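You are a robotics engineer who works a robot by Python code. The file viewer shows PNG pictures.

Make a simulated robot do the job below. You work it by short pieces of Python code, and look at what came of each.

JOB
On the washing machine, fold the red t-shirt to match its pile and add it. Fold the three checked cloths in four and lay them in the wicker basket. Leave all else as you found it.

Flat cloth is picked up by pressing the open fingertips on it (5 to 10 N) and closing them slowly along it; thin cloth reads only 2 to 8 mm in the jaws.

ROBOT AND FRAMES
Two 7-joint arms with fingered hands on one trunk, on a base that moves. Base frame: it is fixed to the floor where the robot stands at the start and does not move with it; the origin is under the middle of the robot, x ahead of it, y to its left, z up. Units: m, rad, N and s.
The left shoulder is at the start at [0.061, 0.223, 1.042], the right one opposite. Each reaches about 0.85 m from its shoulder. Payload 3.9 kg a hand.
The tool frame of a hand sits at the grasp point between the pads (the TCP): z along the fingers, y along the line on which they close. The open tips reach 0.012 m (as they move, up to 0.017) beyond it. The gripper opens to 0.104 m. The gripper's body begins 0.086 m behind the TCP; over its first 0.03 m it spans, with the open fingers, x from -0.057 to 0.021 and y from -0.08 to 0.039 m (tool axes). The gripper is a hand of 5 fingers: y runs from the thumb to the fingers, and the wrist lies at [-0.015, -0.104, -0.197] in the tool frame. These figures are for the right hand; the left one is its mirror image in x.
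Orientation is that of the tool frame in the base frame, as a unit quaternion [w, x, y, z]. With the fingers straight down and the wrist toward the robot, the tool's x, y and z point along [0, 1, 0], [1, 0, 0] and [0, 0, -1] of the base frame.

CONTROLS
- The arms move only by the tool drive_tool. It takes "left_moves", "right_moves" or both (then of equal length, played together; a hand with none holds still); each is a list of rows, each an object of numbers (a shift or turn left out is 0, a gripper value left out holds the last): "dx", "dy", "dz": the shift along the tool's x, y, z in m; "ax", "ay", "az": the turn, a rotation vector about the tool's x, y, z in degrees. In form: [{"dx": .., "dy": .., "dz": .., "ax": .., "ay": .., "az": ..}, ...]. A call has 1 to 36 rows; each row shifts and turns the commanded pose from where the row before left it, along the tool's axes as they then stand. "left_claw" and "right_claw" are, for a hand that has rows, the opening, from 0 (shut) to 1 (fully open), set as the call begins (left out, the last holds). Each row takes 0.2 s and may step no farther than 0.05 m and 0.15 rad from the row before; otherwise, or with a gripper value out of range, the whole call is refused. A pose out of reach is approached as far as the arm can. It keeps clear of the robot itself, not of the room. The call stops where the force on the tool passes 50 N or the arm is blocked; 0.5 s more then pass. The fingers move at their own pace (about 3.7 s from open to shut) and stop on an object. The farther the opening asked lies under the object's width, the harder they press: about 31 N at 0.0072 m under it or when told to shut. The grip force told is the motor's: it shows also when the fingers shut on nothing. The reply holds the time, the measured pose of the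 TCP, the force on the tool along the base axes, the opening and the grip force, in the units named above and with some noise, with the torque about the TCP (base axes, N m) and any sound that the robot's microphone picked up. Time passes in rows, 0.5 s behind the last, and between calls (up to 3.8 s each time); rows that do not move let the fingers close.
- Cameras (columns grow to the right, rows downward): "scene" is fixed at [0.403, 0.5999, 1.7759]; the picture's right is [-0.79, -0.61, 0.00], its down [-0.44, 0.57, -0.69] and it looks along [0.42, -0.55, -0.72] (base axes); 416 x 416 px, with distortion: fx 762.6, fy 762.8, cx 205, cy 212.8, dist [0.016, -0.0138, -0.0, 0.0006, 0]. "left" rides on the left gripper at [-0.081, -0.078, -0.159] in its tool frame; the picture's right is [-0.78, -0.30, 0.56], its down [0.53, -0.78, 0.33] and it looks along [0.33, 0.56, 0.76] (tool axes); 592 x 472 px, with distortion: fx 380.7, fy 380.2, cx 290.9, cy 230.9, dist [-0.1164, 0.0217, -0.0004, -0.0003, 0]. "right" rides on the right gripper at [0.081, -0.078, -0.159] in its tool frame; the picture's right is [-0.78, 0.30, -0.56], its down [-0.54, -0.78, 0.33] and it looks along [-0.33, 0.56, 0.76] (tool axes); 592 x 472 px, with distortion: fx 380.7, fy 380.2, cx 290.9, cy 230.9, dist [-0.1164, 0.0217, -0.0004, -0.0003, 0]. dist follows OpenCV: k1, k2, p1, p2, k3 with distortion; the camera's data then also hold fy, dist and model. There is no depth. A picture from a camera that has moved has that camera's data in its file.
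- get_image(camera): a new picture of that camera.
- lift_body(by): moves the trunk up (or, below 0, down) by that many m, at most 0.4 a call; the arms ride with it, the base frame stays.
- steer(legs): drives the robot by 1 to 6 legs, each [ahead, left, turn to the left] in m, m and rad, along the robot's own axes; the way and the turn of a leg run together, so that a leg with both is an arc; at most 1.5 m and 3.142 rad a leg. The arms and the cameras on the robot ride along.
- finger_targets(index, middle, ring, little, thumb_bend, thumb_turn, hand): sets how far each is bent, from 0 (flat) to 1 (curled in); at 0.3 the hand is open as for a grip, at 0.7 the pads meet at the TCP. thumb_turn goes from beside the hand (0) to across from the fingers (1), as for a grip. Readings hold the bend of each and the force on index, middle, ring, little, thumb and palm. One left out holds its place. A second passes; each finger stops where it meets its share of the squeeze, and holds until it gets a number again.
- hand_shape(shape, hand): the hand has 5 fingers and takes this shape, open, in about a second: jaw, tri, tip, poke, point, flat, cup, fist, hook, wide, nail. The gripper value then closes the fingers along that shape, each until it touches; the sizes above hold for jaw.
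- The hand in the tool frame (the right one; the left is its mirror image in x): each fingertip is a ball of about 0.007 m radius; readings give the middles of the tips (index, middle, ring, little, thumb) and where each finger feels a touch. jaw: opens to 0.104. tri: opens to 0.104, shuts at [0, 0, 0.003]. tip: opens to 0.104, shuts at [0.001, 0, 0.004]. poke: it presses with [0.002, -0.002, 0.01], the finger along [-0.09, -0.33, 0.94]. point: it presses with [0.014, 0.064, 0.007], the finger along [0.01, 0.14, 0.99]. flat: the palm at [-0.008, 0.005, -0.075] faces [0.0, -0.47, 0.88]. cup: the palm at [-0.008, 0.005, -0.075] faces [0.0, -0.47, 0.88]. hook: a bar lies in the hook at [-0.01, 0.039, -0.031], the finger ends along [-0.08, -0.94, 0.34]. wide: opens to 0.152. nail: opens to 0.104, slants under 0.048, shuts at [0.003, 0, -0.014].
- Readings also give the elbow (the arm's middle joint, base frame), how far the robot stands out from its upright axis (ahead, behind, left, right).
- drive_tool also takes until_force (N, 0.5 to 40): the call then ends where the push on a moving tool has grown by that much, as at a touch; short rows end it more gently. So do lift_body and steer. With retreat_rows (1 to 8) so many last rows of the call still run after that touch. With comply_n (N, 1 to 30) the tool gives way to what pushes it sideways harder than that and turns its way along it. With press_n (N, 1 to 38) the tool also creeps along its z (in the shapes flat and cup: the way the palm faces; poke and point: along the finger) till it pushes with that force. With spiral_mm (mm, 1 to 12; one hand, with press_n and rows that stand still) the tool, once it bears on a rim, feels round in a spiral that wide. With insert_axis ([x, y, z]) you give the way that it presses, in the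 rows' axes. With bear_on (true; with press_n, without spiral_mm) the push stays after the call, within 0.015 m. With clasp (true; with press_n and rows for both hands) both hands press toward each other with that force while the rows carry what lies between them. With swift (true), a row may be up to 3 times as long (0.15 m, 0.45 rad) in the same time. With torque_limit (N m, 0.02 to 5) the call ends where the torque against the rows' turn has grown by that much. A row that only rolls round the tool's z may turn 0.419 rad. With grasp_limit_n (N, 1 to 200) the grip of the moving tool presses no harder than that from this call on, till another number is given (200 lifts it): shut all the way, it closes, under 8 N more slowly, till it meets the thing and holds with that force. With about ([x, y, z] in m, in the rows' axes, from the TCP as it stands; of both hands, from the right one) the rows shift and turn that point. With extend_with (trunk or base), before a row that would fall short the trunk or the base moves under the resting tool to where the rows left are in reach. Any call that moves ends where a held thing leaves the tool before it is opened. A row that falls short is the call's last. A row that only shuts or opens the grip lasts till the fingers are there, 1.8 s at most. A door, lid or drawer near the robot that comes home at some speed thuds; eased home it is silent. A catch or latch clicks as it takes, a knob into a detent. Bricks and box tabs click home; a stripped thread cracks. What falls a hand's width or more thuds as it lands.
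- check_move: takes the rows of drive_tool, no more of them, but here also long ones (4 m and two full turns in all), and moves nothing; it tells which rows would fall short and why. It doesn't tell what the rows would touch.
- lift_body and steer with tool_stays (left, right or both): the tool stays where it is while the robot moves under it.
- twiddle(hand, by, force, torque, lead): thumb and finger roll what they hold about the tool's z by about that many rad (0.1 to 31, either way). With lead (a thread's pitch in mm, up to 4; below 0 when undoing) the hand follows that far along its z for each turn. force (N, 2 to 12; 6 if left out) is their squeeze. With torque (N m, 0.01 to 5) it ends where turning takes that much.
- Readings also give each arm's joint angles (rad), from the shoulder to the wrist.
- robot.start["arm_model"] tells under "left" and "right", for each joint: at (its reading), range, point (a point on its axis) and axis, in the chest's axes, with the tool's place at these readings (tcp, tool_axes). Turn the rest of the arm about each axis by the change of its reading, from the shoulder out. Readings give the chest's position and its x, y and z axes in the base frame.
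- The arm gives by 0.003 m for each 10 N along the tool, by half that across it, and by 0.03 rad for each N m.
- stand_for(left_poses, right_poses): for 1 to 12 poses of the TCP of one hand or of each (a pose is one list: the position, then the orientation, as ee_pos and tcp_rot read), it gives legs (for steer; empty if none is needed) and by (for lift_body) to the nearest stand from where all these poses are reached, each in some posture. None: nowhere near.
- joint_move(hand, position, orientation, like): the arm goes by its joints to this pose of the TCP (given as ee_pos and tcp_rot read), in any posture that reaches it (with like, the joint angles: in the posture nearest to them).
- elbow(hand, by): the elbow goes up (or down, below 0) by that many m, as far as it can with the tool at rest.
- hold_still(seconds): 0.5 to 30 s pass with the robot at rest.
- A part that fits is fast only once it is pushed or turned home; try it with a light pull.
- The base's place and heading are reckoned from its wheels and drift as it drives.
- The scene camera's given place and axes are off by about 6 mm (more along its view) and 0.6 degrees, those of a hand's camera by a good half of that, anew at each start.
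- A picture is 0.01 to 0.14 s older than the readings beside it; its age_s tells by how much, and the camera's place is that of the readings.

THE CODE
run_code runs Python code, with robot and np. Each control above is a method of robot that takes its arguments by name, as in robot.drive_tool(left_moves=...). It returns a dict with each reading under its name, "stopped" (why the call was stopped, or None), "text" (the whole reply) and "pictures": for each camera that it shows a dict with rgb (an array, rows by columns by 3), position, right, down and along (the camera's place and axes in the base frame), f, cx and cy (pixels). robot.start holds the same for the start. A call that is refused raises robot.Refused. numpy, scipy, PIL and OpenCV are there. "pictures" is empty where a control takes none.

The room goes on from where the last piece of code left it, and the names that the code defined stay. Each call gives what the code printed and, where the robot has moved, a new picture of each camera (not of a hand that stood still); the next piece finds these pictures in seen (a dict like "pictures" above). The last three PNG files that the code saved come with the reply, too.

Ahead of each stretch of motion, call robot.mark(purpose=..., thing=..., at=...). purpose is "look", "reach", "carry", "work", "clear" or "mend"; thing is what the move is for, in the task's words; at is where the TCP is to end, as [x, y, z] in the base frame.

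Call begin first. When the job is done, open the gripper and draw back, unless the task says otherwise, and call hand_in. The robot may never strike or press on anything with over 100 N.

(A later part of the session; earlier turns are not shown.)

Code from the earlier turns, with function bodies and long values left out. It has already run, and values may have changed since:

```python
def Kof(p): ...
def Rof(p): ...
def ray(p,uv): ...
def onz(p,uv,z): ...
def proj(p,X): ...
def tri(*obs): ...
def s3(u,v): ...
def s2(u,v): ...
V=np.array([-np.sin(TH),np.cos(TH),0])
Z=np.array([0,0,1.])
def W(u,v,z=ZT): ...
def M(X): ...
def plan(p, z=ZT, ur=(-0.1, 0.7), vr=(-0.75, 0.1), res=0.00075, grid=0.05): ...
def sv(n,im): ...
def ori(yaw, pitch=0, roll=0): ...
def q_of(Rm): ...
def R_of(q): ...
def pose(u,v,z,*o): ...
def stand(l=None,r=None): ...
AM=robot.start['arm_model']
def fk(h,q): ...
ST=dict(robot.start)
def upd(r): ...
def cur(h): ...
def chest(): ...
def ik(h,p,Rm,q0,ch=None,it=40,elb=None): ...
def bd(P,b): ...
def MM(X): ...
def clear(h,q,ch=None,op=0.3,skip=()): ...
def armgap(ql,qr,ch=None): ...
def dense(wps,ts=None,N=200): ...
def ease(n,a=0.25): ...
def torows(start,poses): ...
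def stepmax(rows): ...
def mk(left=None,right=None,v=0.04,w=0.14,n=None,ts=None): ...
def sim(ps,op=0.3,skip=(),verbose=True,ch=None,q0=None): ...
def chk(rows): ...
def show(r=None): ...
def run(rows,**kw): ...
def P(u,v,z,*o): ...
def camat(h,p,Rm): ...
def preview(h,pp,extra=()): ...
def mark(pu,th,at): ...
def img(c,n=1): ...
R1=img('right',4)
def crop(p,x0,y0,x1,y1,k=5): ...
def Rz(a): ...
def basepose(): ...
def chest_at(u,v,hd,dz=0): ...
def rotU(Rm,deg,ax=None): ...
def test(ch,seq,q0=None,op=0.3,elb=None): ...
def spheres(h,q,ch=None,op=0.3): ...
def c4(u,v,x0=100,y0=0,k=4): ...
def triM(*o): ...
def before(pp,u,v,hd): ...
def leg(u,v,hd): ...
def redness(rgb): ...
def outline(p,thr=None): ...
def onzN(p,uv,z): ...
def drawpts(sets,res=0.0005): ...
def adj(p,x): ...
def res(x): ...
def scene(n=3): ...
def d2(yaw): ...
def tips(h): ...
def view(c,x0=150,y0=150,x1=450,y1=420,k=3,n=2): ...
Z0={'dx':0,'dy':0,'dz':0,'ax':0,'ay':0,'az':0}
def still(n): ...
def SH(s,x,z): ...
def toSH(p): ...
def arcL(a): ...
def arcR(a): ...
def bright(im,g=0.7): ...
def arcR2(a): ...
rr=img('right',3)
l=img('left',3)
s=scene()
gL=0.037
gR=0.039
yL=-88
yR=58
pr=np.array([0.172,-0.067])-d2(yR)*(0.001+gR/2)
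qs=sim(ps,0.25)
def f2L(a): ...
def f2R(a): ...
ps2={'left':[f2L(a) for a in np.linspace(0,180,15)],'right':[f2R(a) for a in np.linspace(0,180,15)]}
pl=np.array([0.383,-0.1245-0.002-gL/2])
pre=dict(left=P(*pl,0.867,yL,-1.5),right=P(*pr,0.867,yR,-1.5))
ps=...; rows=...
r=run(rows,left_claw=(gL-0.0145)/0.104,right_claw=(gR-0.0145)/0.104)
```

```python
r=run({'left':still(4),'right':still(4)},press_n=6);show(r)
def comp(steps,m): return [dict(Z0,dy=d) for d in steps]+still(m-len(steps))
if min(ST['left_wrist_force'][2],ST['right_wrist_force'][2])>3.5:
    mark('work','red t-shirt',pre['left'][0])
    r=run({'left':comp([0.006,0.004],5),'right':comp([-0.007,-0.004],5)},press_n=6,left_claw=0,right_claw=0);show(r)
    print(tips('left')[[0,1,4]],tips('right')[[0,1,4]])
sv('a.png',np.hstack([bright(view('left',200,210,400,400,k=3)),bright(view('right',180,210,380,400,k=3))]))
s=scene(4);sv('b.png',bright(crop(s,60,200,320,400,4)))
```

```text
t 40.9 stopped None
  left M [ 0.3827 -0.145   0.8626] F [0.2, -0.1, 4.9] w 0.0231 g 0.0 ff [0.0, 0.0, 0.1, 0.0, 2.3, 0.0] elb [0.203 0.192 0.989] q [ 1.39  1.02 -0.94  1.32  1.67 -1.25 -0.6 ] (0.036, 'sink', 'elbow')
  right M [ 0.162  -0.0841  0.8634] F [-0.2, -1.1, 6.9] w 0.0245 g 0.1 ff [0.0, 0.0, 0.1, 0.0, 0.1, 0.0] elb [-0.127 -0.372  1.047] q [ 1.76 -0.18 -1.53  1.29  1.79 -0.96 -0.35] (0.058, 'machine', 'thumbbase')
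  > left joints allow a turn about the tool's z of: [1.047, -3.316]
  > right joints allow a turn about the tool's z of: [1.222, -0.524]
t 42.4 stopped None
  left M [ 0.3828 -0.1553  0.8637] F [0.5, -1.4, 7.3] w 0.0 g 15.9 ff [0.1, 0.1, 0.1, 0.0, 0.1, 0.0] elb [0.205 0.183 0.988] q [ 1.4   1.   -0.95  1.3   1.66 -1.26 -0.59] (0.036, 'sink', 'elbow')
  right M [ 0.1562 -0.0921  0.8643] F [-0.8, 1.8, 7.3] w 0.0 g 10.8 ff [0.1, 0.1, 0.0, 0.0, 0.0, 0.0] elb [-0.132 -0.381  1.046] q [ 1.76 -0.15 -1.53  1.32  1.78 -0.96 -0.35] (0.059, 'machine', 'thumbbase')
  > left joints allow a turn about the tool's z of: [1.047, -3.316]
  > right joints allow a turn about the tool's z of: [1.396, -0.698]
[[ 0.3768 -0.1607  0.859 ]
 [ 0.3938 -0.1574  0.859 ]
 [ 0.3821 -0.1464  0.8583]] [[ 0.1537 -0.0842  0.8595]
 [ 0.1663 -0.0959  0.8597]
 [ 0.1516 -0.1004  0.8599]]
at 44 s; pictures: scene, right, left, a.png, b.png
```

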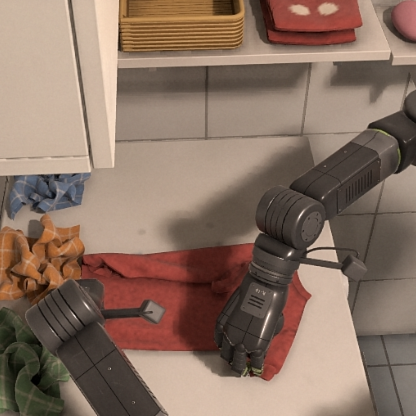

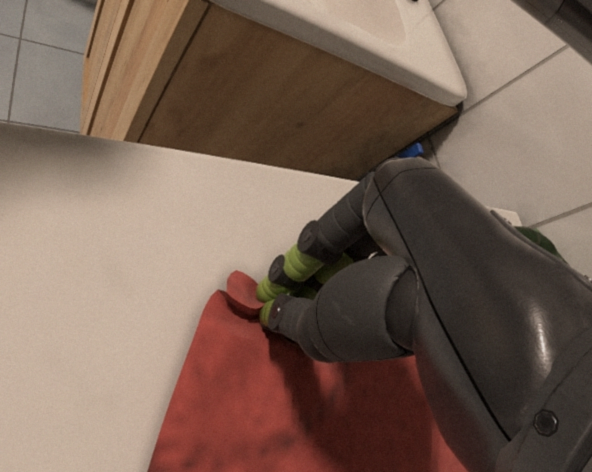

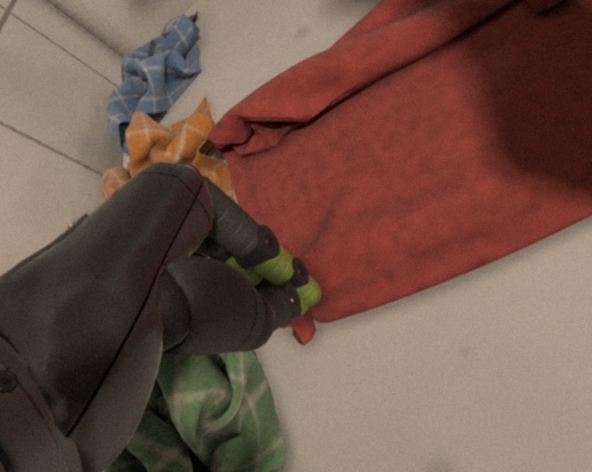

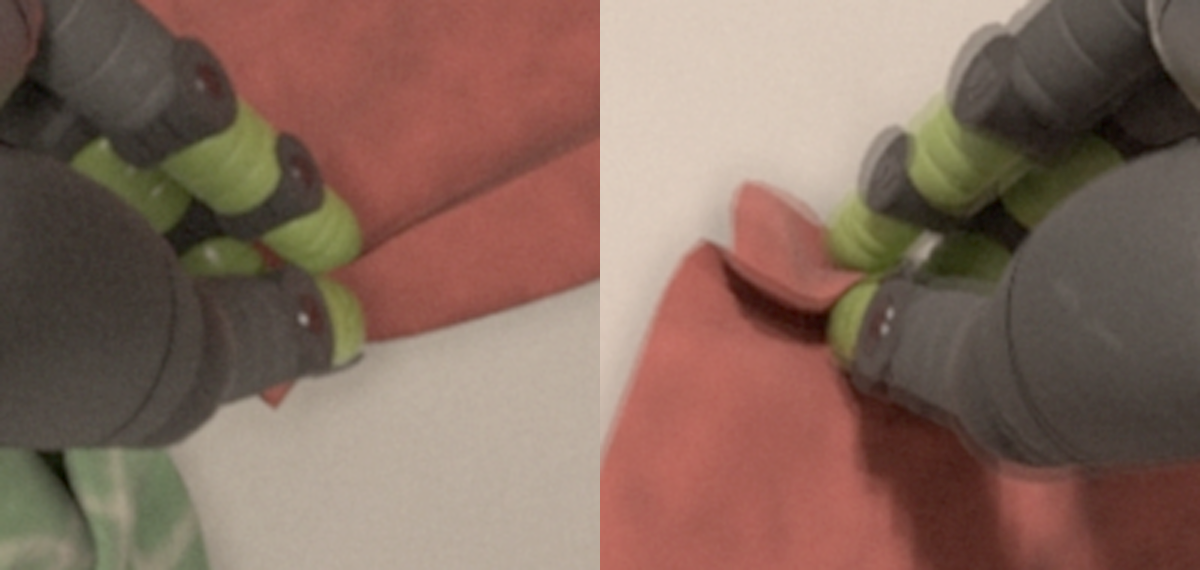

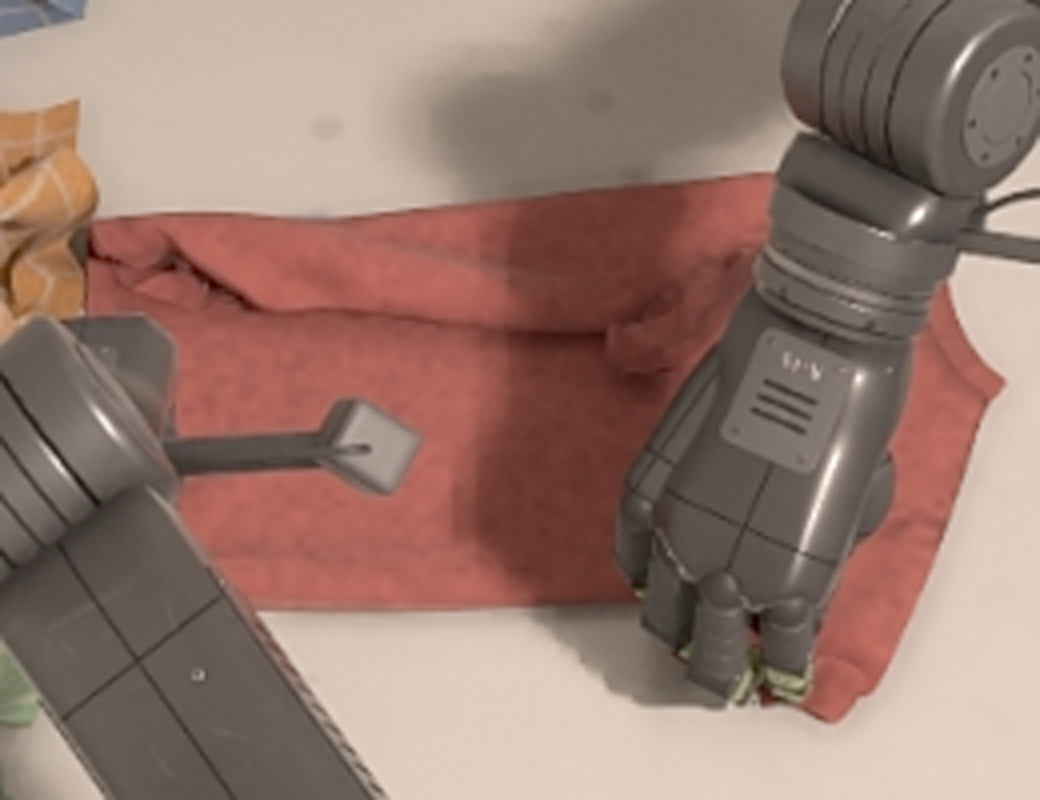

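```python
r=upd(robot.hold_still(seconds=0.5));show(r)
for h in('left','right'): print(ST[h+'_fingertips'],ST[h+'_bend'])
sv('a.png',np.hstack([bright(view('left',200,210,400,400,k=3)),bright(view('right',180,210,380,400,k=3))]))
```

```text
t 44.3 stopped None
  left M [ 0.3825 -0.1549  0.8632] F [-0.5, -0.9, 6.1] w 0.0 g 31.1 ff [0.0, 0.0, 0.1, 0.0, 0.0, 0.1] elb [0.205 0.184 0.988] q [ 1.4   1.   -0.95  1.3   1.66 -1.26 -0.59] (0.036, 'sink', 'elbow')
  right M [ 0.1561 -0.0927  0.8637] F [-0.3, -0.1, 7.0] w 0.0 g 31.5 ff [0.1, 0.0, 0.0, 0.0, 0.1, 0.1] elb [-0.132 -0.381  1.046] q [ 1.76 -0.15 -1.53  1.32  1.78 -0.96 -0.35] (0.058, 'machine', 'thumbbase')
[[-0.0067, 0.002, 0.0039], [0.0108, 0.0017, 0.0043], [0.0268, -0.0003, 0.0001], [0.0431, 0.0007, -0.0118], [0.0018, 0.0041, 0.0013]] [0.7, 0.71, 0.72, 0.72, 0.7, 1.0]
[[0.006, 0.0022, 0.0037], [-0.011, 0.0029, 0.005], [-0.0271, -0.0007, 0.0], [-0.043, 0.0031, -0.012], [-0.001, -0.0066, 0.0036]] [0.71, 0.71, 0.72, 0.72, 0.7, 1.0]
at 44 s; pictures: scene, a.png
```

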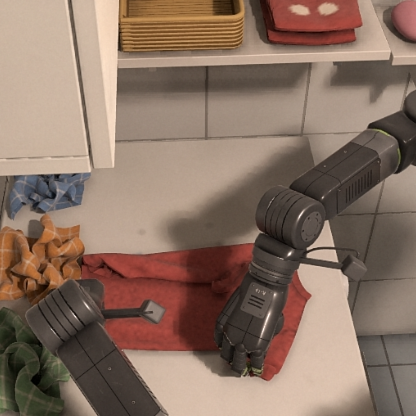

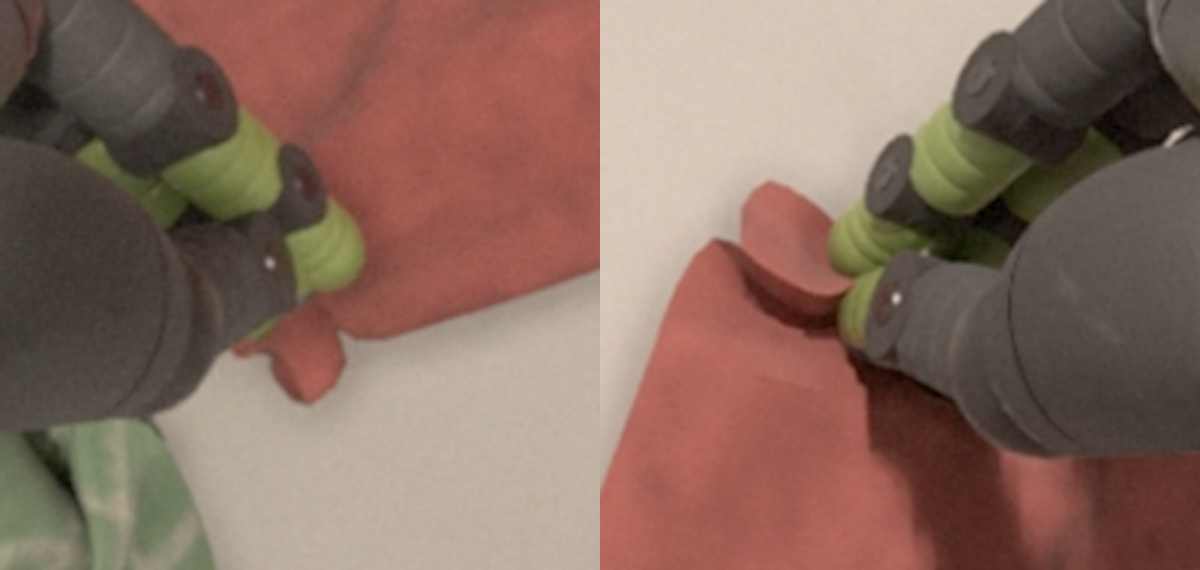

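```python
pL0=M(cur('left')[0]);pR0=M(cur('right')[0])
def f2L(a):
    t=np.radians(a);return W(0.382,-0.188+0.033*np.cos(t),0.864+0.033*np.sin(t)+0.005*a/180),ori(yL,-1.5+a*0.05)
def f2R(a):
    t=np.radians(a);return W(0.156,-0.192+0.099*np.cos(t),0.864+0.078*np.sin(t)+0.017*a/180),rotU(ori(yR,-1.5),50*(a/180)**1.5)
ps,rows=mk(left=[f2L(a) for a in(25,50)],right=[f2R(a) for a in(25,50)],v=0.018)
mark('work','red t-shirt',f2R(180)[0])
r=run(rows,grasp_limit_n=12);show(r)
for h in('left','right'): print(ST[h+'_fingertips'],ST[h+'_bend'])
sv('a.png',np.hstack([bright(view('left',200,210,400,400,k=3)),bright(view('right',180,210,380,400,k=3))]))
```

```text
t 45.9 stopped None
  left M [ 0.3822 -0.1658  0.8869] F [0.1, 0.1, 0.1] w 0.0 g 2.7 ff [0.1, 0.1, 0.0, 0.0, 0.1, 0.0] elb [0.211 0.162 1.   ] q [ 1.49  0.94 -0.96  1.25  1.62 -1.35 -0.55] (0.048, 'sink', 'elbow')
  right M [ 0.1558 -0.129   0.9255] F [0.2, 0.3, -0.2] w 0.0 g 12.7 ff [0.0, 0.1, 0.0, 0.1, 0.0, 0.0] elb [-0.151 -0.406  1.077] q [ 1.85 -0.05 -1.49  1.29  2.05 -0.99 -0.49] (0.042, 'shelf1', 'elbow')
  > left joints allow a turn about the tool's z of: [0.873, -3.142]
  > right joints allow a turn about the tool's z of: [1.396, -0.873]
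[[-0.007, 0.0036, 0.0047], [0.0112, 0.0034, 0.0047], [0.0273, 0.0038, 0.0008], [0.0436, 0.0047, -0.0118], [0.0024, 0.0028, 0.0011]] [0.69, 0.7, 0.71, 0.71, 0.7, 1.0]
[[0.0069, 0.0034, 0.0039], [-0.0113, 0.0041, 0.0062], [-0.0271, -0.0007, 0.0], [-0.043, 0.0031, -0.012], [-0.0008, -0.005, 0.0028]] [0.7, 0.7, 0.72, 0.72, 0.7, 1.0]
at 46 s; pictures: scene, right, left, a.png
```

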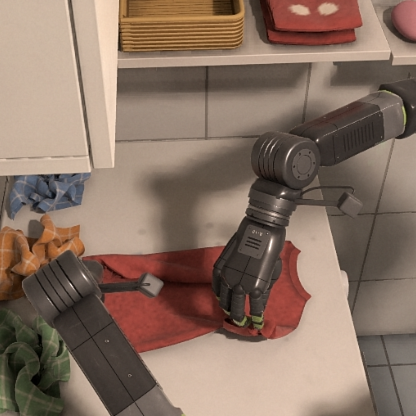

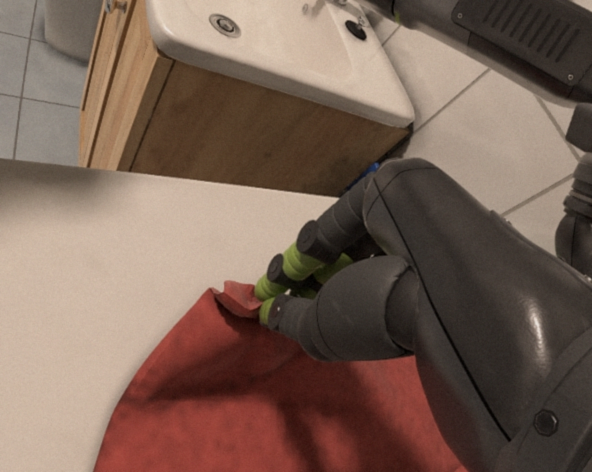

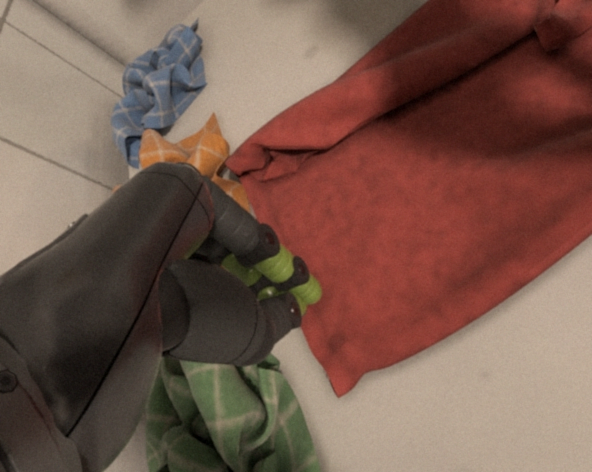

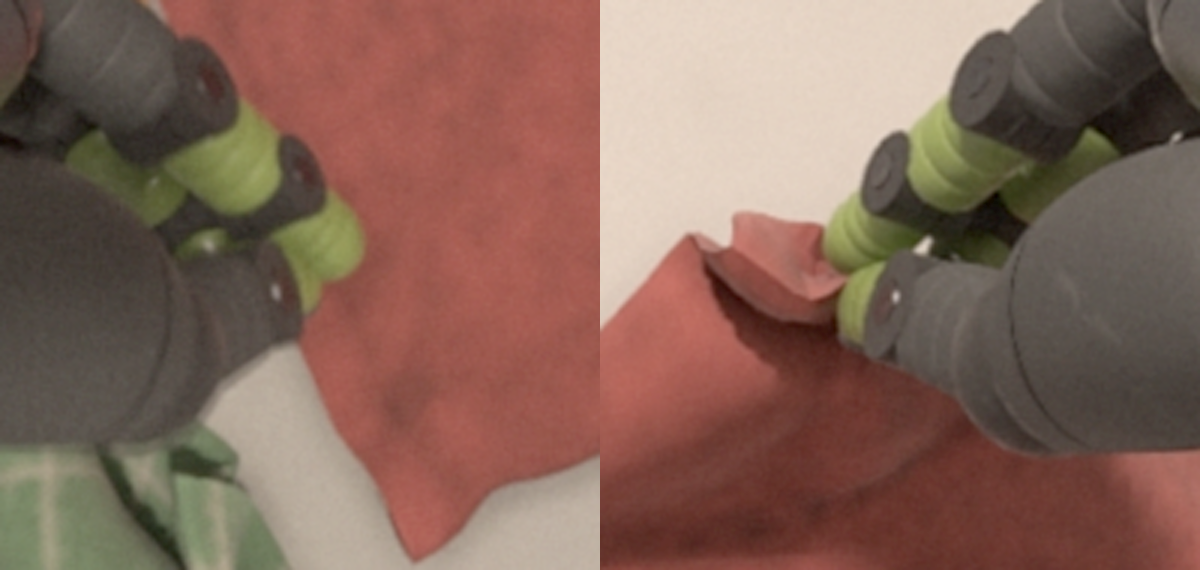

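```python
l=img('left',3);s=scene(3)
sv('a.png',np.hstack([bright(plan(l,z=0.852,ur=(0.1,0.46),vr=(-0.36,-0.06),res=0.0005)),bright(plan(s,z=0.852,ur=(0.1,0.46),vr=(-0.36,-0.06),res=0.0005))]))
for z in(0.85,0.855,0.86): print(M(onz(l,(338,397),z)),M(onz(l,(366,372),z)),M(onz(l,(450,340),z)))
```

```text
[ 0.3942 -0.121   0.85  ] [ 0.3739 -0.1272  0.85  ] [ 0.3273 -0.1245  0.85  ]
[ 0.3918 -0.1204  0.855 ] [ 0.372  -0.1264  0.855 ] [ 0.3266 -0.1238  0.855 ]
[ 0.3894 -0.1197  0.86  ] [ 0.3701 -0.1256  0.86  ] [ 0.3258 -0.123   0.86  ]
at 46 s; pictures: a.png
```

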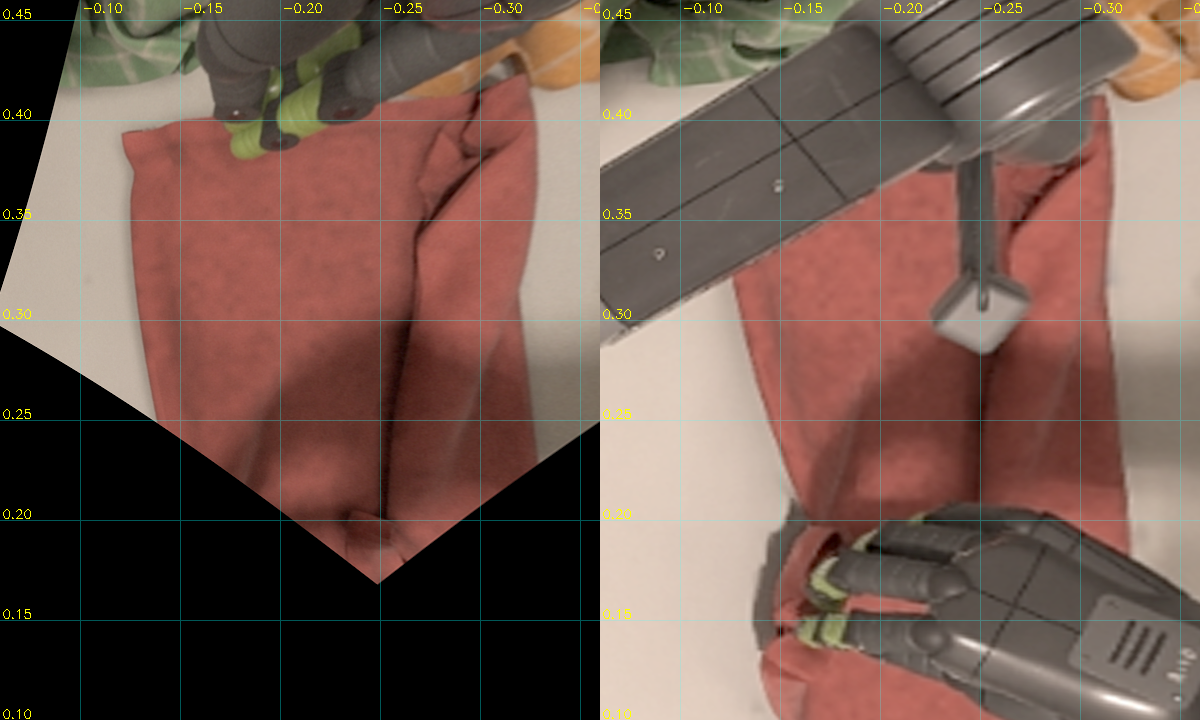

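```python
gL=0.039
pl=np.array([0.374,-0.1255-0.003-gL/2])
mark('mend','red t-shirt',W(*pl,0.863))
ps,rows=mk(left=[P(pl[0]+0.002,pl[1]-0.004,0.884,yL,-1.5),P(*pl,0.867,yL,-1.5)],n=6)
r=run(rows,left_claw=(gL-0.0145)/0.104,grasp_limit_n=9);show(r);print(tips('left')[[0,1,4]])
r=run({'left':still(4)},press_n=6);show(r)
if ST['left_wrist_force'][2]>3.5:
    r=run({'left':comp([0.007,0.004],6)},press_n=6,left_claw=0);show(r)
print(ST['left_fingertips'],ST['left_bend'])
sv('a.png',np.hstack([bright(view('left',200,210,400,400,k=3)),bright(view('right',180,210,380,400,k=3))]))
```

```text
t 47.8 stopped None
  left M [ 0.3746 -0.1486  0.8675] F [0.1, -0.2, 0.3] w 0.0238 g 0.0 ff [0.0, 0.1, 0.0, 0.1, 0.0, 0.1] elb [0.202 0.194 0.989] q [ 1.39  1.03 -0.93  1.35  1.66 -1.26 -0.56] (0.036, 'sink', 'elbow')
  right M [ 0.156  -0.1287  0.9249] F [-0.2, 0.2, 0.0] w 0.0 g 11.8 ff [0.1, 0.1, 0.0, 0.0, 0.0, 0.1] elb [-0.152 -0.407  1.077] q [ 1.85 -0.05 -1.49  1.29  2.04 -0.99 -0.49] (0.042, 'shelf1', 'elbow')
  > left joints allow a turn about the tool's z of: [1.222, -3.491]
[[ 0.3689 -0.1684  0.8635]
 [ 0.3862 -0.1661  0.8634]
 [ 0.3745 -0.1278  0.8633]]
t 49.1 stopped None
  left M [ 0.3749 -0.1483  0.8631] F [-0.9, 0.3, 6.5] w 0.0238 g 0.0 ff [0.0, 0.0, 0.0, 0.0, 0.0, 0.0] elb [0.202 0.194 0.987] q [ 1.37  1.02 -0.93  1.35  1.66 -1.25 -0.57] (0.034, 'sink', 'elbow')
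  right M [ 0.1557 -0.1287  0.9248] F [-0.1, 0.3, -0.1] w 0.0 g 12.3 ff [0.0, 0.0, 0.0, 0.0, 0.1, 0.0] elb [-0.152 -0.407  1.076] q [ 1.85 -0.05 -1.49  1.29  2.04 -0.99 -0.49] (0.043, 'shelf1', 'elbow')
  > left joints allow a turn about the tool's z of: [1.222, -3.491]
t 50.8 stopped None
  left M [ 0.3749 -0.1599  0.8637] F [-0.3, -0.1, 6.5] w 0.0 g 9.1 ff [0.0, 0.0, 0.0, 0.1, 0.0, 0.1] elb [0.205 0.184 0.986] q [ 1.39  1.   -0.93  1.33  1.64 -1.25 -0.56] (0.033, 'sink', 'elbow')
  right M [ 0.1558 -0.1286  0.9249] F [-0.2, 0.3, -0.3] w 0.0 g 12.4 ff [0.0, 0.0, 0.0, 0.1, 0.0, 0.1] elb [-0.151 -0.406  1.077] q [ 1.85 -0.05 -1.49  1.29  2.04 -0.99 -0.49] (0.043, 'shelf1', 'elbow')
  > left joints allow a turn about the tool's z of: [1.047, -3.316]
[[-0.0061, 0.0041, 0.0057], [0.0103, 0.0053, 0.0047], [0.0282, -0.0002, -0.0001], [0.0428, 0.0017, -0.0127], [0.0012, -0.0101, 0.0042]] [0.69, 0.7, 0.72, 0.72, 0.7, 1.0]
at 51 s; pictures: scene, left, a.png
```

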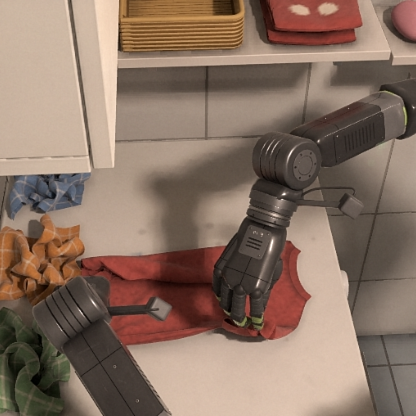

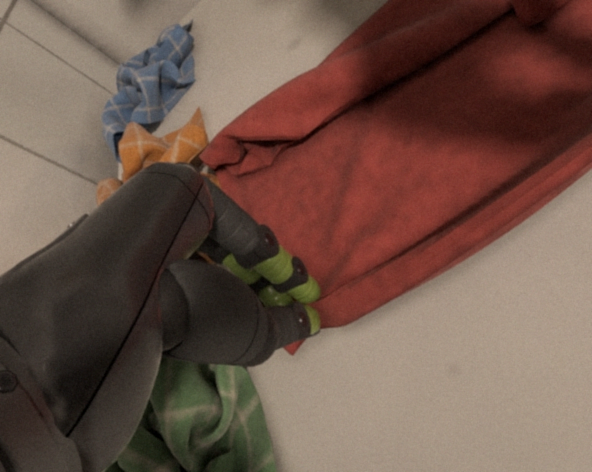

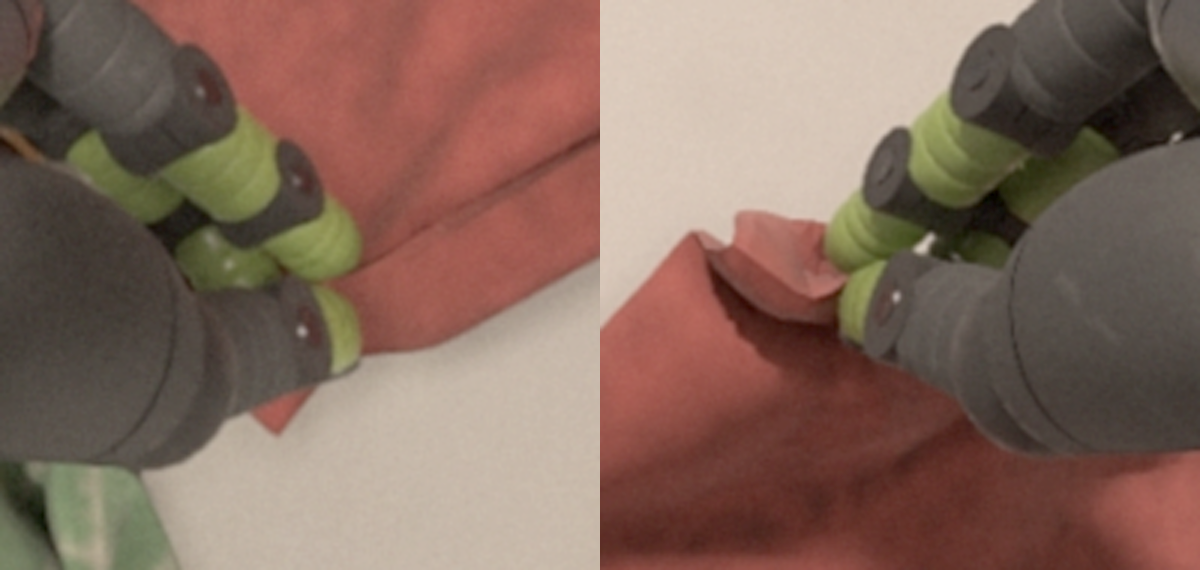

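```python
def f2L(a):
    t=np.radians(a);return W(0.377+0.003*a/180,-0.187+0.027*np.cos(t),0.864+0.022*np.sin(t)+0.009*a/180),ori(yL,-1.5+25*(a/180))
def f2R(a):
    t=np.radians(a);return W(0.156,-0.190+0.095*np.cos(t),0.864+0.066*np.sin(t)+0.02*a/180),rotU(ori(yR,-1.5),52*(a/180)**1.5)
ps,rows=mk(left=[f2L(a) for a in(45,90,135,180)],right=[f2R(a) for a in(80,112,146,180)],v=0.02,w=0.09,ts=[0,1,2,3,4])
sim(ps,0)
if chk(rows):
    mark('work','red t-shirt',f2R(180)[0])
    r=run(rows);show(r)
sv('a.png',np.hstack([bright(view('left',200,210,400,400,k=3)),bright(view('right',180,210,380,400,k=3))]))
s=scene(4);sv('b.png',bright(crop(s,60,200,320,400,4)))
```

```text
sim left n 14 err 0.0002 (0.034, 'sink', 'elbow', 0) q [ 1.69  0.55 -1.17  0.81  1.4  -1.6  -0.56] elbow [0.208 0.034 1.032]
 sim right n 14 err 0.0002 (0.018, 'shelf1', 'fore', 8) q [ 1.41  0.04 -1.11  0.66  2.53 -1.44 -1.15] elbow [-0.182 -0.421  0.941]
 gap (0.073, 'cam', 'knuck', 0)
 check: ['every row is in reach']
t 54.2 stopped None
  left M [ 0.3805 -0.2136  0.8687] F [0.0, -0.4, 0.9] w 0.0 g 9.6 ff [0.1, 0.0, 0.0, 0.1, 0.1, 0.1] elb [0.209 0.036 1.029] q [ 1.68  0.56 -1.15  0.83  1.39 -1.61 -0.55] (0.063, 'machine', 'knuck')
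  right M [ 0.1566 -0.285   0.8843] F [-0.2, 0.3, 0.9] w 0.0 g 12.3 ff [0.1, 0.0, 0.1, 0.1, 0.1, 0.1] elb [-0.185 -0.425  0.937] q [ 1.4   0.05 -1.08  0.7   2.49 -1.43 -1.12] (0.029, 'machine', 'thumbbase')
  > left joints allow a turn about the tool's z of: [0.349, -2.269]
  > right joints allow a turn about the tool's z of: [2.967, -0.175]
at 54 s; pictures: scene, right, left, a.png, b.png
```

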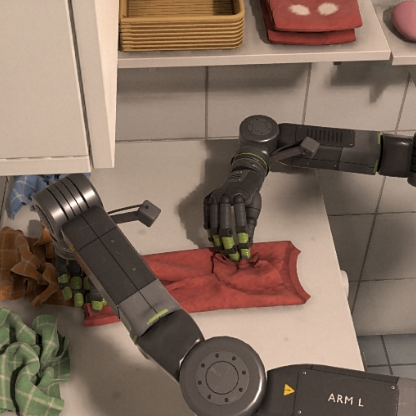

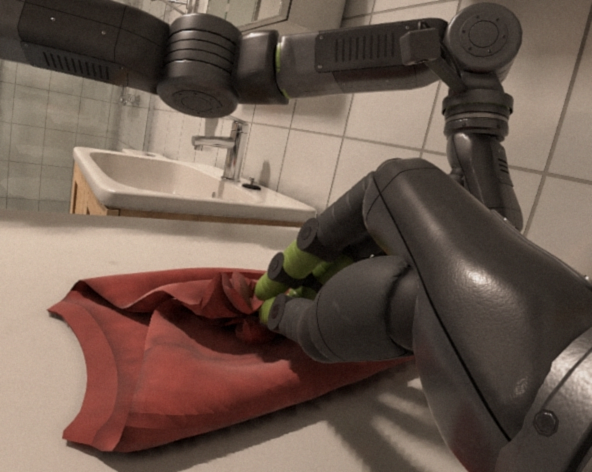

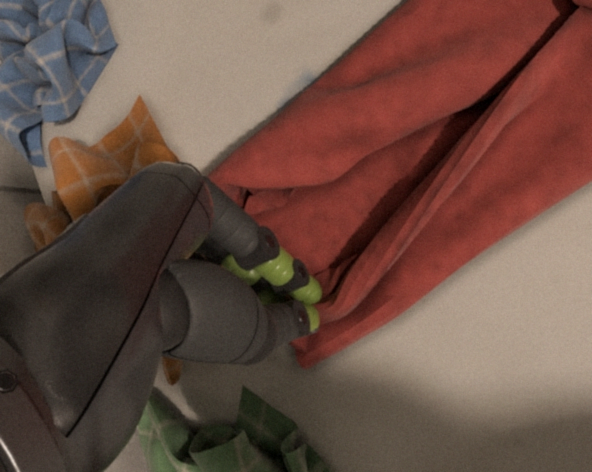

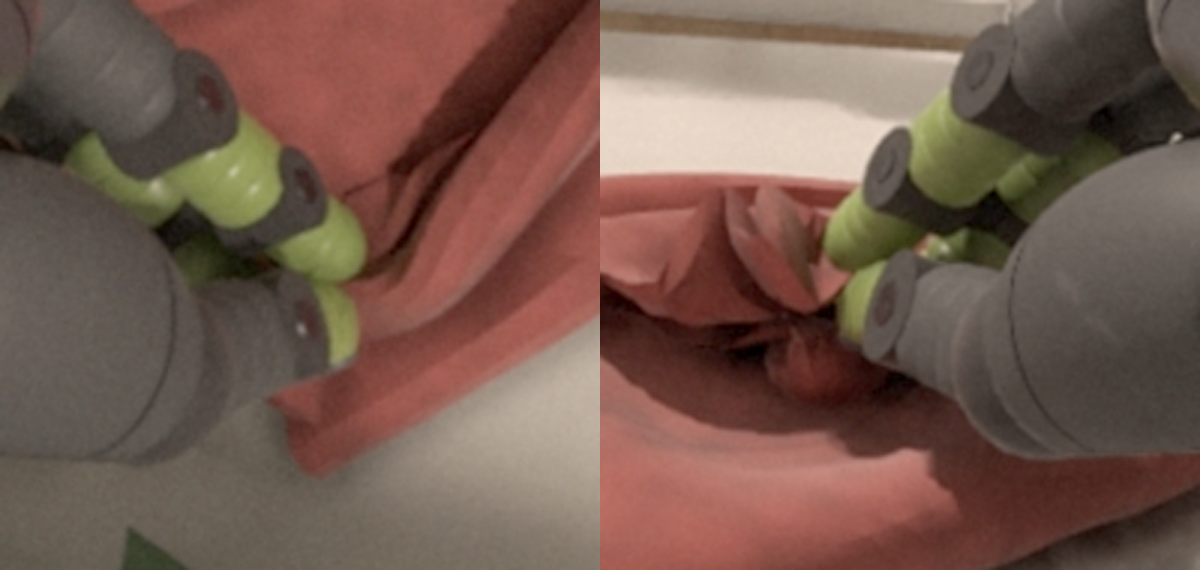

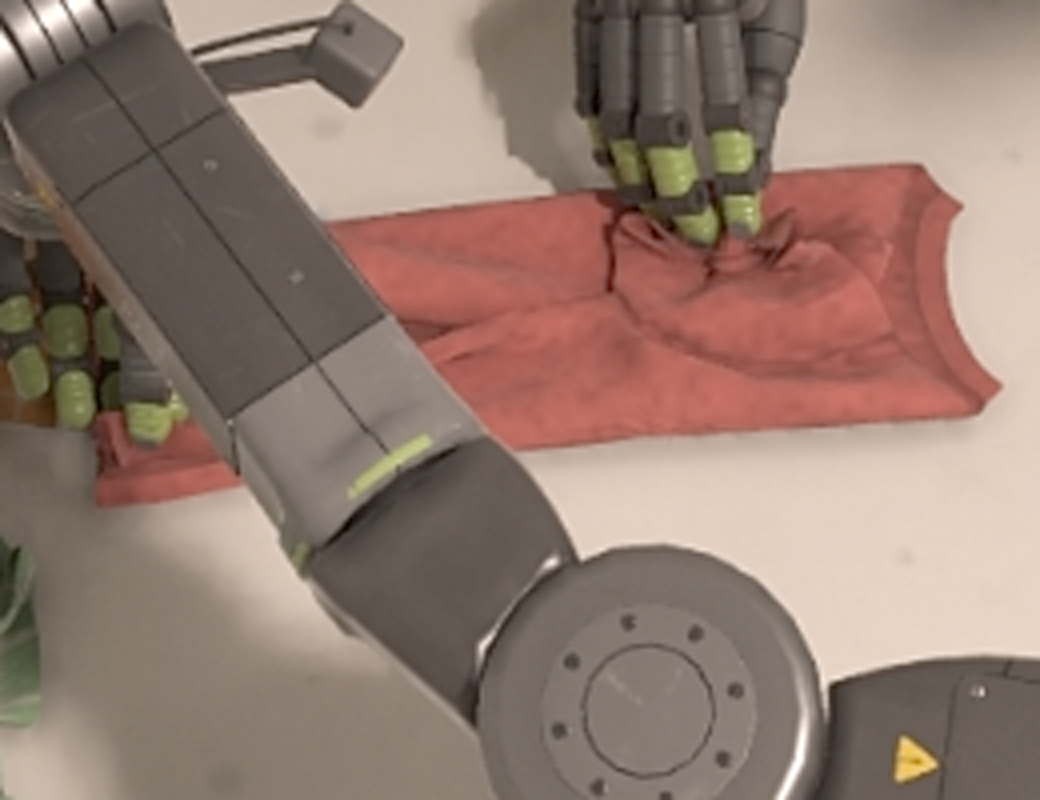

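```python
l=img('left',3)
sv('a.png',np.hstack([bright(plan(l,z=0.856,ur=(0.02,0.46),vr=(-0.38,-0.12),res=0.0005)),bright(plan(s,z=0.856,ur=(0.02,0.46),vr=(-0.38,-0.12),res=0.0005))]))
```

```text
at 54 s; pictures: a.png
```

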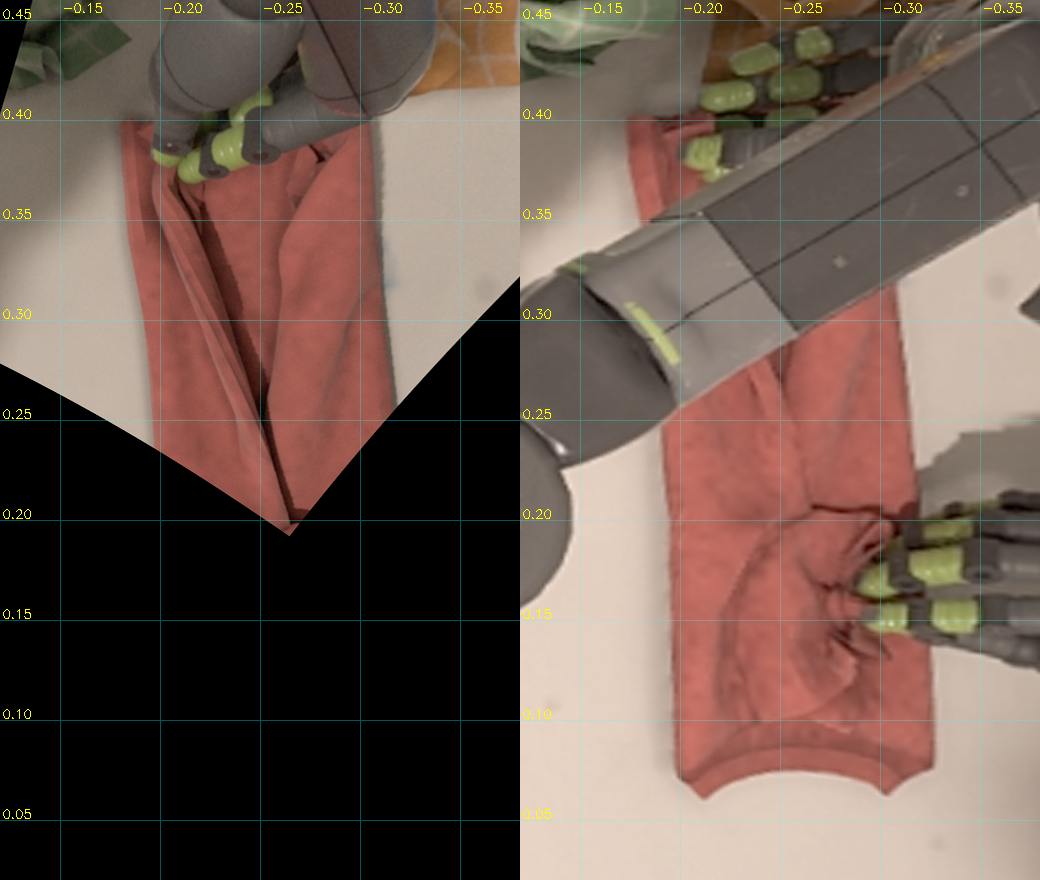

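```python
pR,RR=cur('right');pL,RL=cur('left')
mark('clear','red t-shirt',W(0.38,-0.24,0.93))
ps,rows=mk(left=[P(0.381,-0.219,0.871,yL,15)],right=[(pR+0.011*V,RR)],n=3)
r=run(rows)
ps,rows=mk(left=[P(0.381,-0.232,0.874,yL,0),P(0.381,-0.268,0.876,yL,-14),P(0.375,-0.26,0.91,-84,-12),P(0.36,-0.22,0.945,-75,-8)],
  right=[(pR+0.009*V+0.005*Z,RR),(pR-0.008*V+0.012*Z,RR),(W(0.14,-0.30,0.925),rotU(ori(45),35)),(W(0.11,-0.29,0.955),rotU(ori(20),10))],ts=[0,4,8,11,15],n=18)
sim(ps,0.25)
if chk(rows):
    r=run(rows,left_claw=0.2,right_claw=0.25);show(r)
l=img('left',3);s=scene(4);rr=img('right',3)
def tri3(z=0.858,ur=(0.02,0.46),vr=(-0.37,-0.13),res=0.0005,ims=None): return np.hstack([bright(plan(p,z=z,ur=ur,vr=vr,res=res)) for p in(ims or(l,s,rr))])
sv('a.png',tri3())
```

```text
sim left n 22 err 0.0001 (0.038, 'sink', 'elbow', 10) q [ 1.5   0.92 -0.91  1.44  1.45 -1.23 -0.14] elbow [0.214 0.157 1.003]
 sim right n 22 err 0.0001 (-0.016, 'shelf2', 'elbow', 18) q [ 2.03  0.38 -1.64  1.6   1.89 -0.88  0.15] elbow [-0.261 -0.493  1.127]
 gap (0.146, 'fing', 'fing', 9)
 check: ['every row is in reach']
t 59.4 stopped stopped in row 19 (right hand): the arm was blocked; the commanded pose is now the measured one
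  left M [ 0.3703 -0.2506  0.9226] F [-0.1, -0.1, -0.1] w 0.0207 g 0.0 ff [0.0, 0.0, 0.0, 0.0, 0.0, 0.0] elb [0.213 0.131 0.991] q [ 1.47  0.84 -0.89  1.3   1.51 -1.17 -0.33] (0.048, 'sink', 'elbow')
  right M [ 0.1295 -0.2977  0.9337] F [0.0, -0.1, -0.1] w 0.0262 g 0.1 ff [0.0, 0.0, 0.0, 0.1, 0.0, 0.0] elb [-0.244 -0.494  1.032] q [ 1.7   0.34 -1.38  1.3   2.21 -1.03 -0.47] (-0.013, 'shelf1', 'fore')
  > left joints allow a turn about the tool's z of: [1.047, -2.793]
  > right joints allow a turn about the tool's z of: [2.793, -1.047]
  > the right forearm leant on something, up to 13 N
  > stops so far: 1
  > stopped in row 19 (right hand): the arm was blocked; the commanded pose is now the measured one
at 59 s; pictures: scene, right, left, a.png
```

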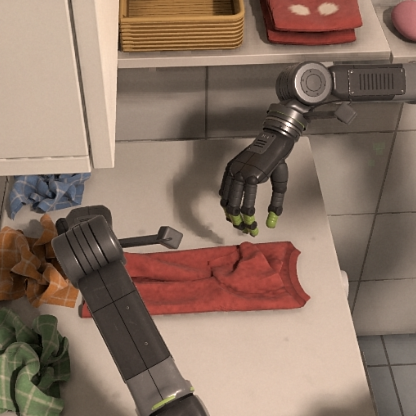

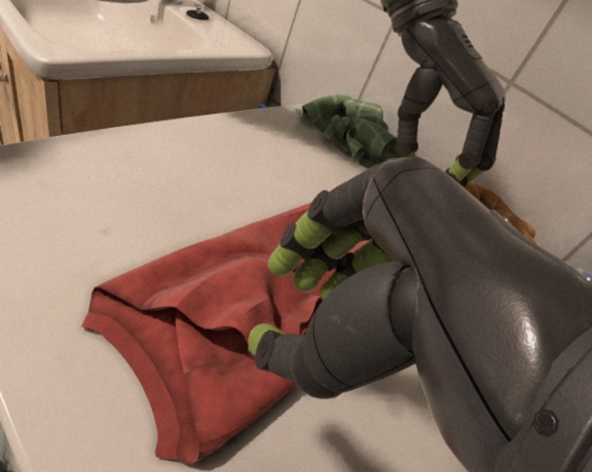

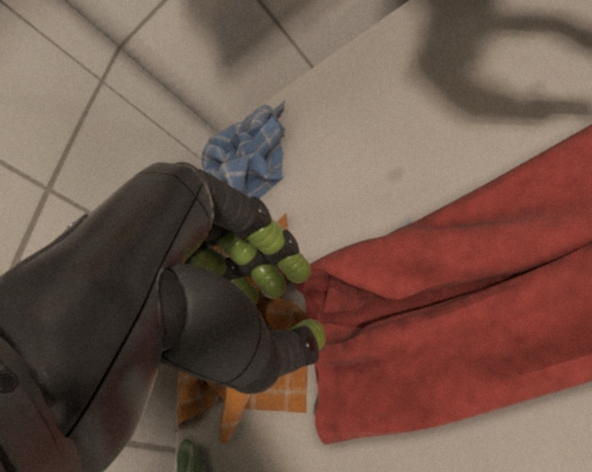

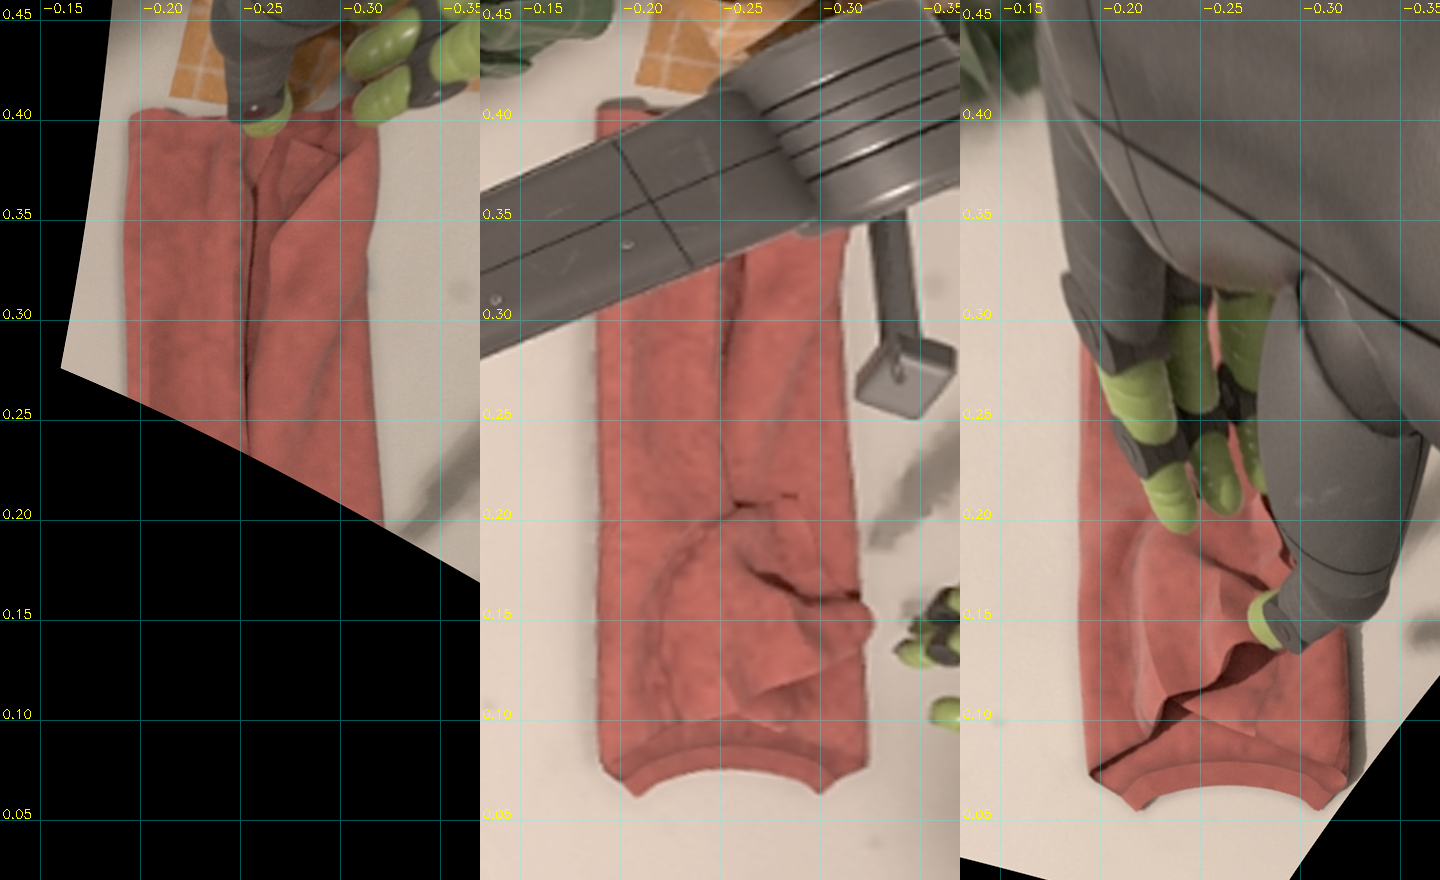

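```python
def onv(p,uv,v):
    d=ray(p,uv);o=np.array(p['position']);return M(o+d*(v-M(o)[1])/(d@V))
for uv in[(585,130),(575,155),(585,180)]: print(onv(R1,uv,-0.72),onv(R1,uv,-0.70))
sv('a.png',bright(crop(R1,472,60,592,260,5)))
def sim(ps,op=0.3,skip=(),verbose=True,ch=None,q0=None,elb=None):
    global SIMOK
    qs={h:np.array((q0 or {}).get(h,ST[h+'_joint angles'])) for h in('left','right')};worst={h:(9,) for h in ps};err={h:0 for h in ps};gap=(9,);mg={h:9 for h in ps}
    for i in range(len(next(iter(ps.values())))):
        for h in ps:
            qs[h],e=ik(h,*ps[h][i],qs[h],ch,elb=(elb or {}).get(h));err[h]=max(err[h],e);worst[h]=min(worst[h],clear(h,qs[h],ch,op,skip)+(i,))
            rg=np.array(AM[h]['range']);mg[h]=min(mg[h],np.minimum(qs[h]-rg[:,0],rg[:,1]-qs[h]).min())
        gap=min(gap,armgap(qs['left'],qs['right'],ch)+(i,))
    SIMOK=min(w[0] for w in worst.values())
    if verbose:
        cp,cR=ch or chest()
        for h in ps: print(' sim',h,'n',len(ps[h]),'err %.4f'%err[h],'lim %.2f'%mg[h],worst[h],'q',np.round(qs[h],2),'elbow',np.round(M(cR@fk(h,qs[h])[2][3]+cp),3))
        print(' gap',gap)
    return qs
def go(ps,rows,op=0.3,need=0.015,skip=(),**kw):
    sim(ps,op,skip)
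    if SIMOK<need: print('NOT RUN: clearance',SIMOK);return None
    if not chk(rows): print('NOT RUN: reach');return None
    r=run(rows,**kw);show(r);return r
def scan(h,pp,ch=None,zs=np.arange(0.8,1.35,0.05),op=0.3):
    ch=ch or chest();out=[]
    for z in zs:
        q,e=ik(h,*pp,robot.start[h+'_joint angles'],ch,it=80,elb=z);el=M(ch[1]@fk(h,q)[2][3]+ch[0])
        if e<0.002 and abs(el[2]-z)<0.02: out.append('%.2f:%.3f'%(z,clear(h,q,ch,op)[0]))
    return out
for hd in(-43,-30,-20):
    ch=chest_at(-0.31,-0.01,hd);print(hd)
    for n,h,pp in[('hem','left',P(0.38,-0.255,0.865,0)),('mid','left',P(0.235,-0.255,0.99,0)),('end','left',P(0.09,-0.257,0.885,0)),('stroke','left',P(0.04,-0.257,0.885,0,10)),
       ('hem','right',P(0.38,-0.255,0.865,0)),('mid','right',P(0.235,-0.255,0.99,0,-20)),('end','right',P(0.09,-0.257,0.885,0,-40)),('end0','right',P(0.07,-0.257,0.885,0,0)),('foldend','right',P(0.22,-0.257,0.87,0,20))]:
        print(' ',n,h,scan(h,pp,ch))
```

```text
[-0.1285 -0.72    1.3988] [-0.1273 -0.7     1.397 ]
[-0.1454 -0.72    1.3741] [-0.1435 -0.7     1.3731]
[-0.1761 -0.72    1.3655] [-0.1731 -0.7     1.3649]
-43
  hem left ['0.90:-0.017', '0.95:0.037', '1.00:0.059', '1.05:0.059', '1.10:0.059', '1.15:0.059']
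  mid left ['1.10:0.148', '1.15:0.122', '1.20:0.104', '1.25:0.112', '1.30:0.148']
  end left ['1.10:0.079', '1.15:0.079', '1.20:0.079', '1.25:0.079', '1.30:0.079']
  stroke left ['1.10:0.085', '1.15:0.085', '1.20:0.085', '1.25:0.085', '1.30:0.085']
  hem right []
  mid right ['0.95:0.105', '1.00:0.061', '1.05:0.037', '1.10:0.040', '1.15:0.054', '1.20:0.087', '1.25:0.151', '1.30:0.167']
  end right ['0.80:0.039', '0.85:0.039', '0.90:0.039', '0.95:0.012', '1.00:-0.028', '1.05:-0.031', '1.10:-0.018', '1.15:0.006', '1.20:0.039']
  end0 right ['0.85:0.079', '0.90:0.079', '0.95:0.040', '1.00:-0.000', '1.05:-0.010', '1.10:-0.007', '1.15:0.007', '1.20:0.044', '1.25:0.079', '1.30:0.079']
  foldend right ['1.05:0.066', '1.10:0.066']
-30
  hem left ['0.95:0.033', '1.00:0.059', '1.05:0.059', '1.10:0.059', '1.15:0.059']
  mid left ['1.10:0.148', '1.15:0.148', '1.20:0.140', '1.25:0.148']
  end left ['1.10:0.079', '1.15:0.079', '1.20:0.079', '1.25:0.079', '1.30:0.079']
  stroke left ['1.10:0.085', '1.15:0.085', '1.20:0.085', '1.25:0.085', '1.30:0.085']
  hem right []
  mid right ['0.90:0.038', '0.95:0.079', '1.00:0.025', '1.05:-0.007', '1.10:-0.003', '1.15:0.017', '1.20:0.049', '1.25:0.107', '1.30:0.167']
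  end right ['0.80:0.039', '0.85:0.039', '0.90:0.039', '0.95:0.002', '1.00:-0.046', '1.05:-0.053', '1.10:-0.040', '1.15:-0.015', '1.20:0.038']
  end0 right ['0.85:0.079', '0.90:0.078', '0.95:0.020', '1.00:-0.026', '1.05:-0.036', '1.10:-0.034', '1.15:-0.021', '1.20:0.018', '1.25:0.079', '1.30:0.079']
  foldend right ['0.95:0.054', '1.00:0.066', '1.05:0.033', '1.10:0.033', '1.15:0.065', '1.20:0.066']
-20
  hem left ['1.00:0.059', '1.05:0.059', '1.10:0.059']
  mid left ['1.05:0.135', '1.10:0.148', '1.15:0.148', '1.20:0.148', '1.25:0.148']
  end left ['1.05:0.079', '1.10:0.079', '1.15:0.079', '1.20:0.079', '1.25:0.079']
  stroke left ['1.05:0.085', '1.10:0.085', '1.15:0.085', '1.20:0.085', '1.25:0.085']
  hem right ['0.95:0.039', '1.00:0.059', '1.05:0.059', '1.10:0.059']
  mid right ['0.85:-0.018', '0.90:0.019', '0.95:0.059', '1.00:0.009', '1.05:-0.032', '1.10:-0.029', '1.15:-0.004', '1.20:0.029', '1.25:0.086']
  end right []
  end0 right ['0.90:0.069', '0.95:0.011', '1.00:-0.038', '1.05:-0.051', '1.10:-0.048', '1.15:-0.036', '1.20:0.005', '1.25:0.066']
  foldend right ['0.95:0.044', '1.00:0.037', '1.05:-0.000', '1.10:-0.003', '1.15:0.029', '1.20:0.066']
at 59 s; pictures: a.png
```

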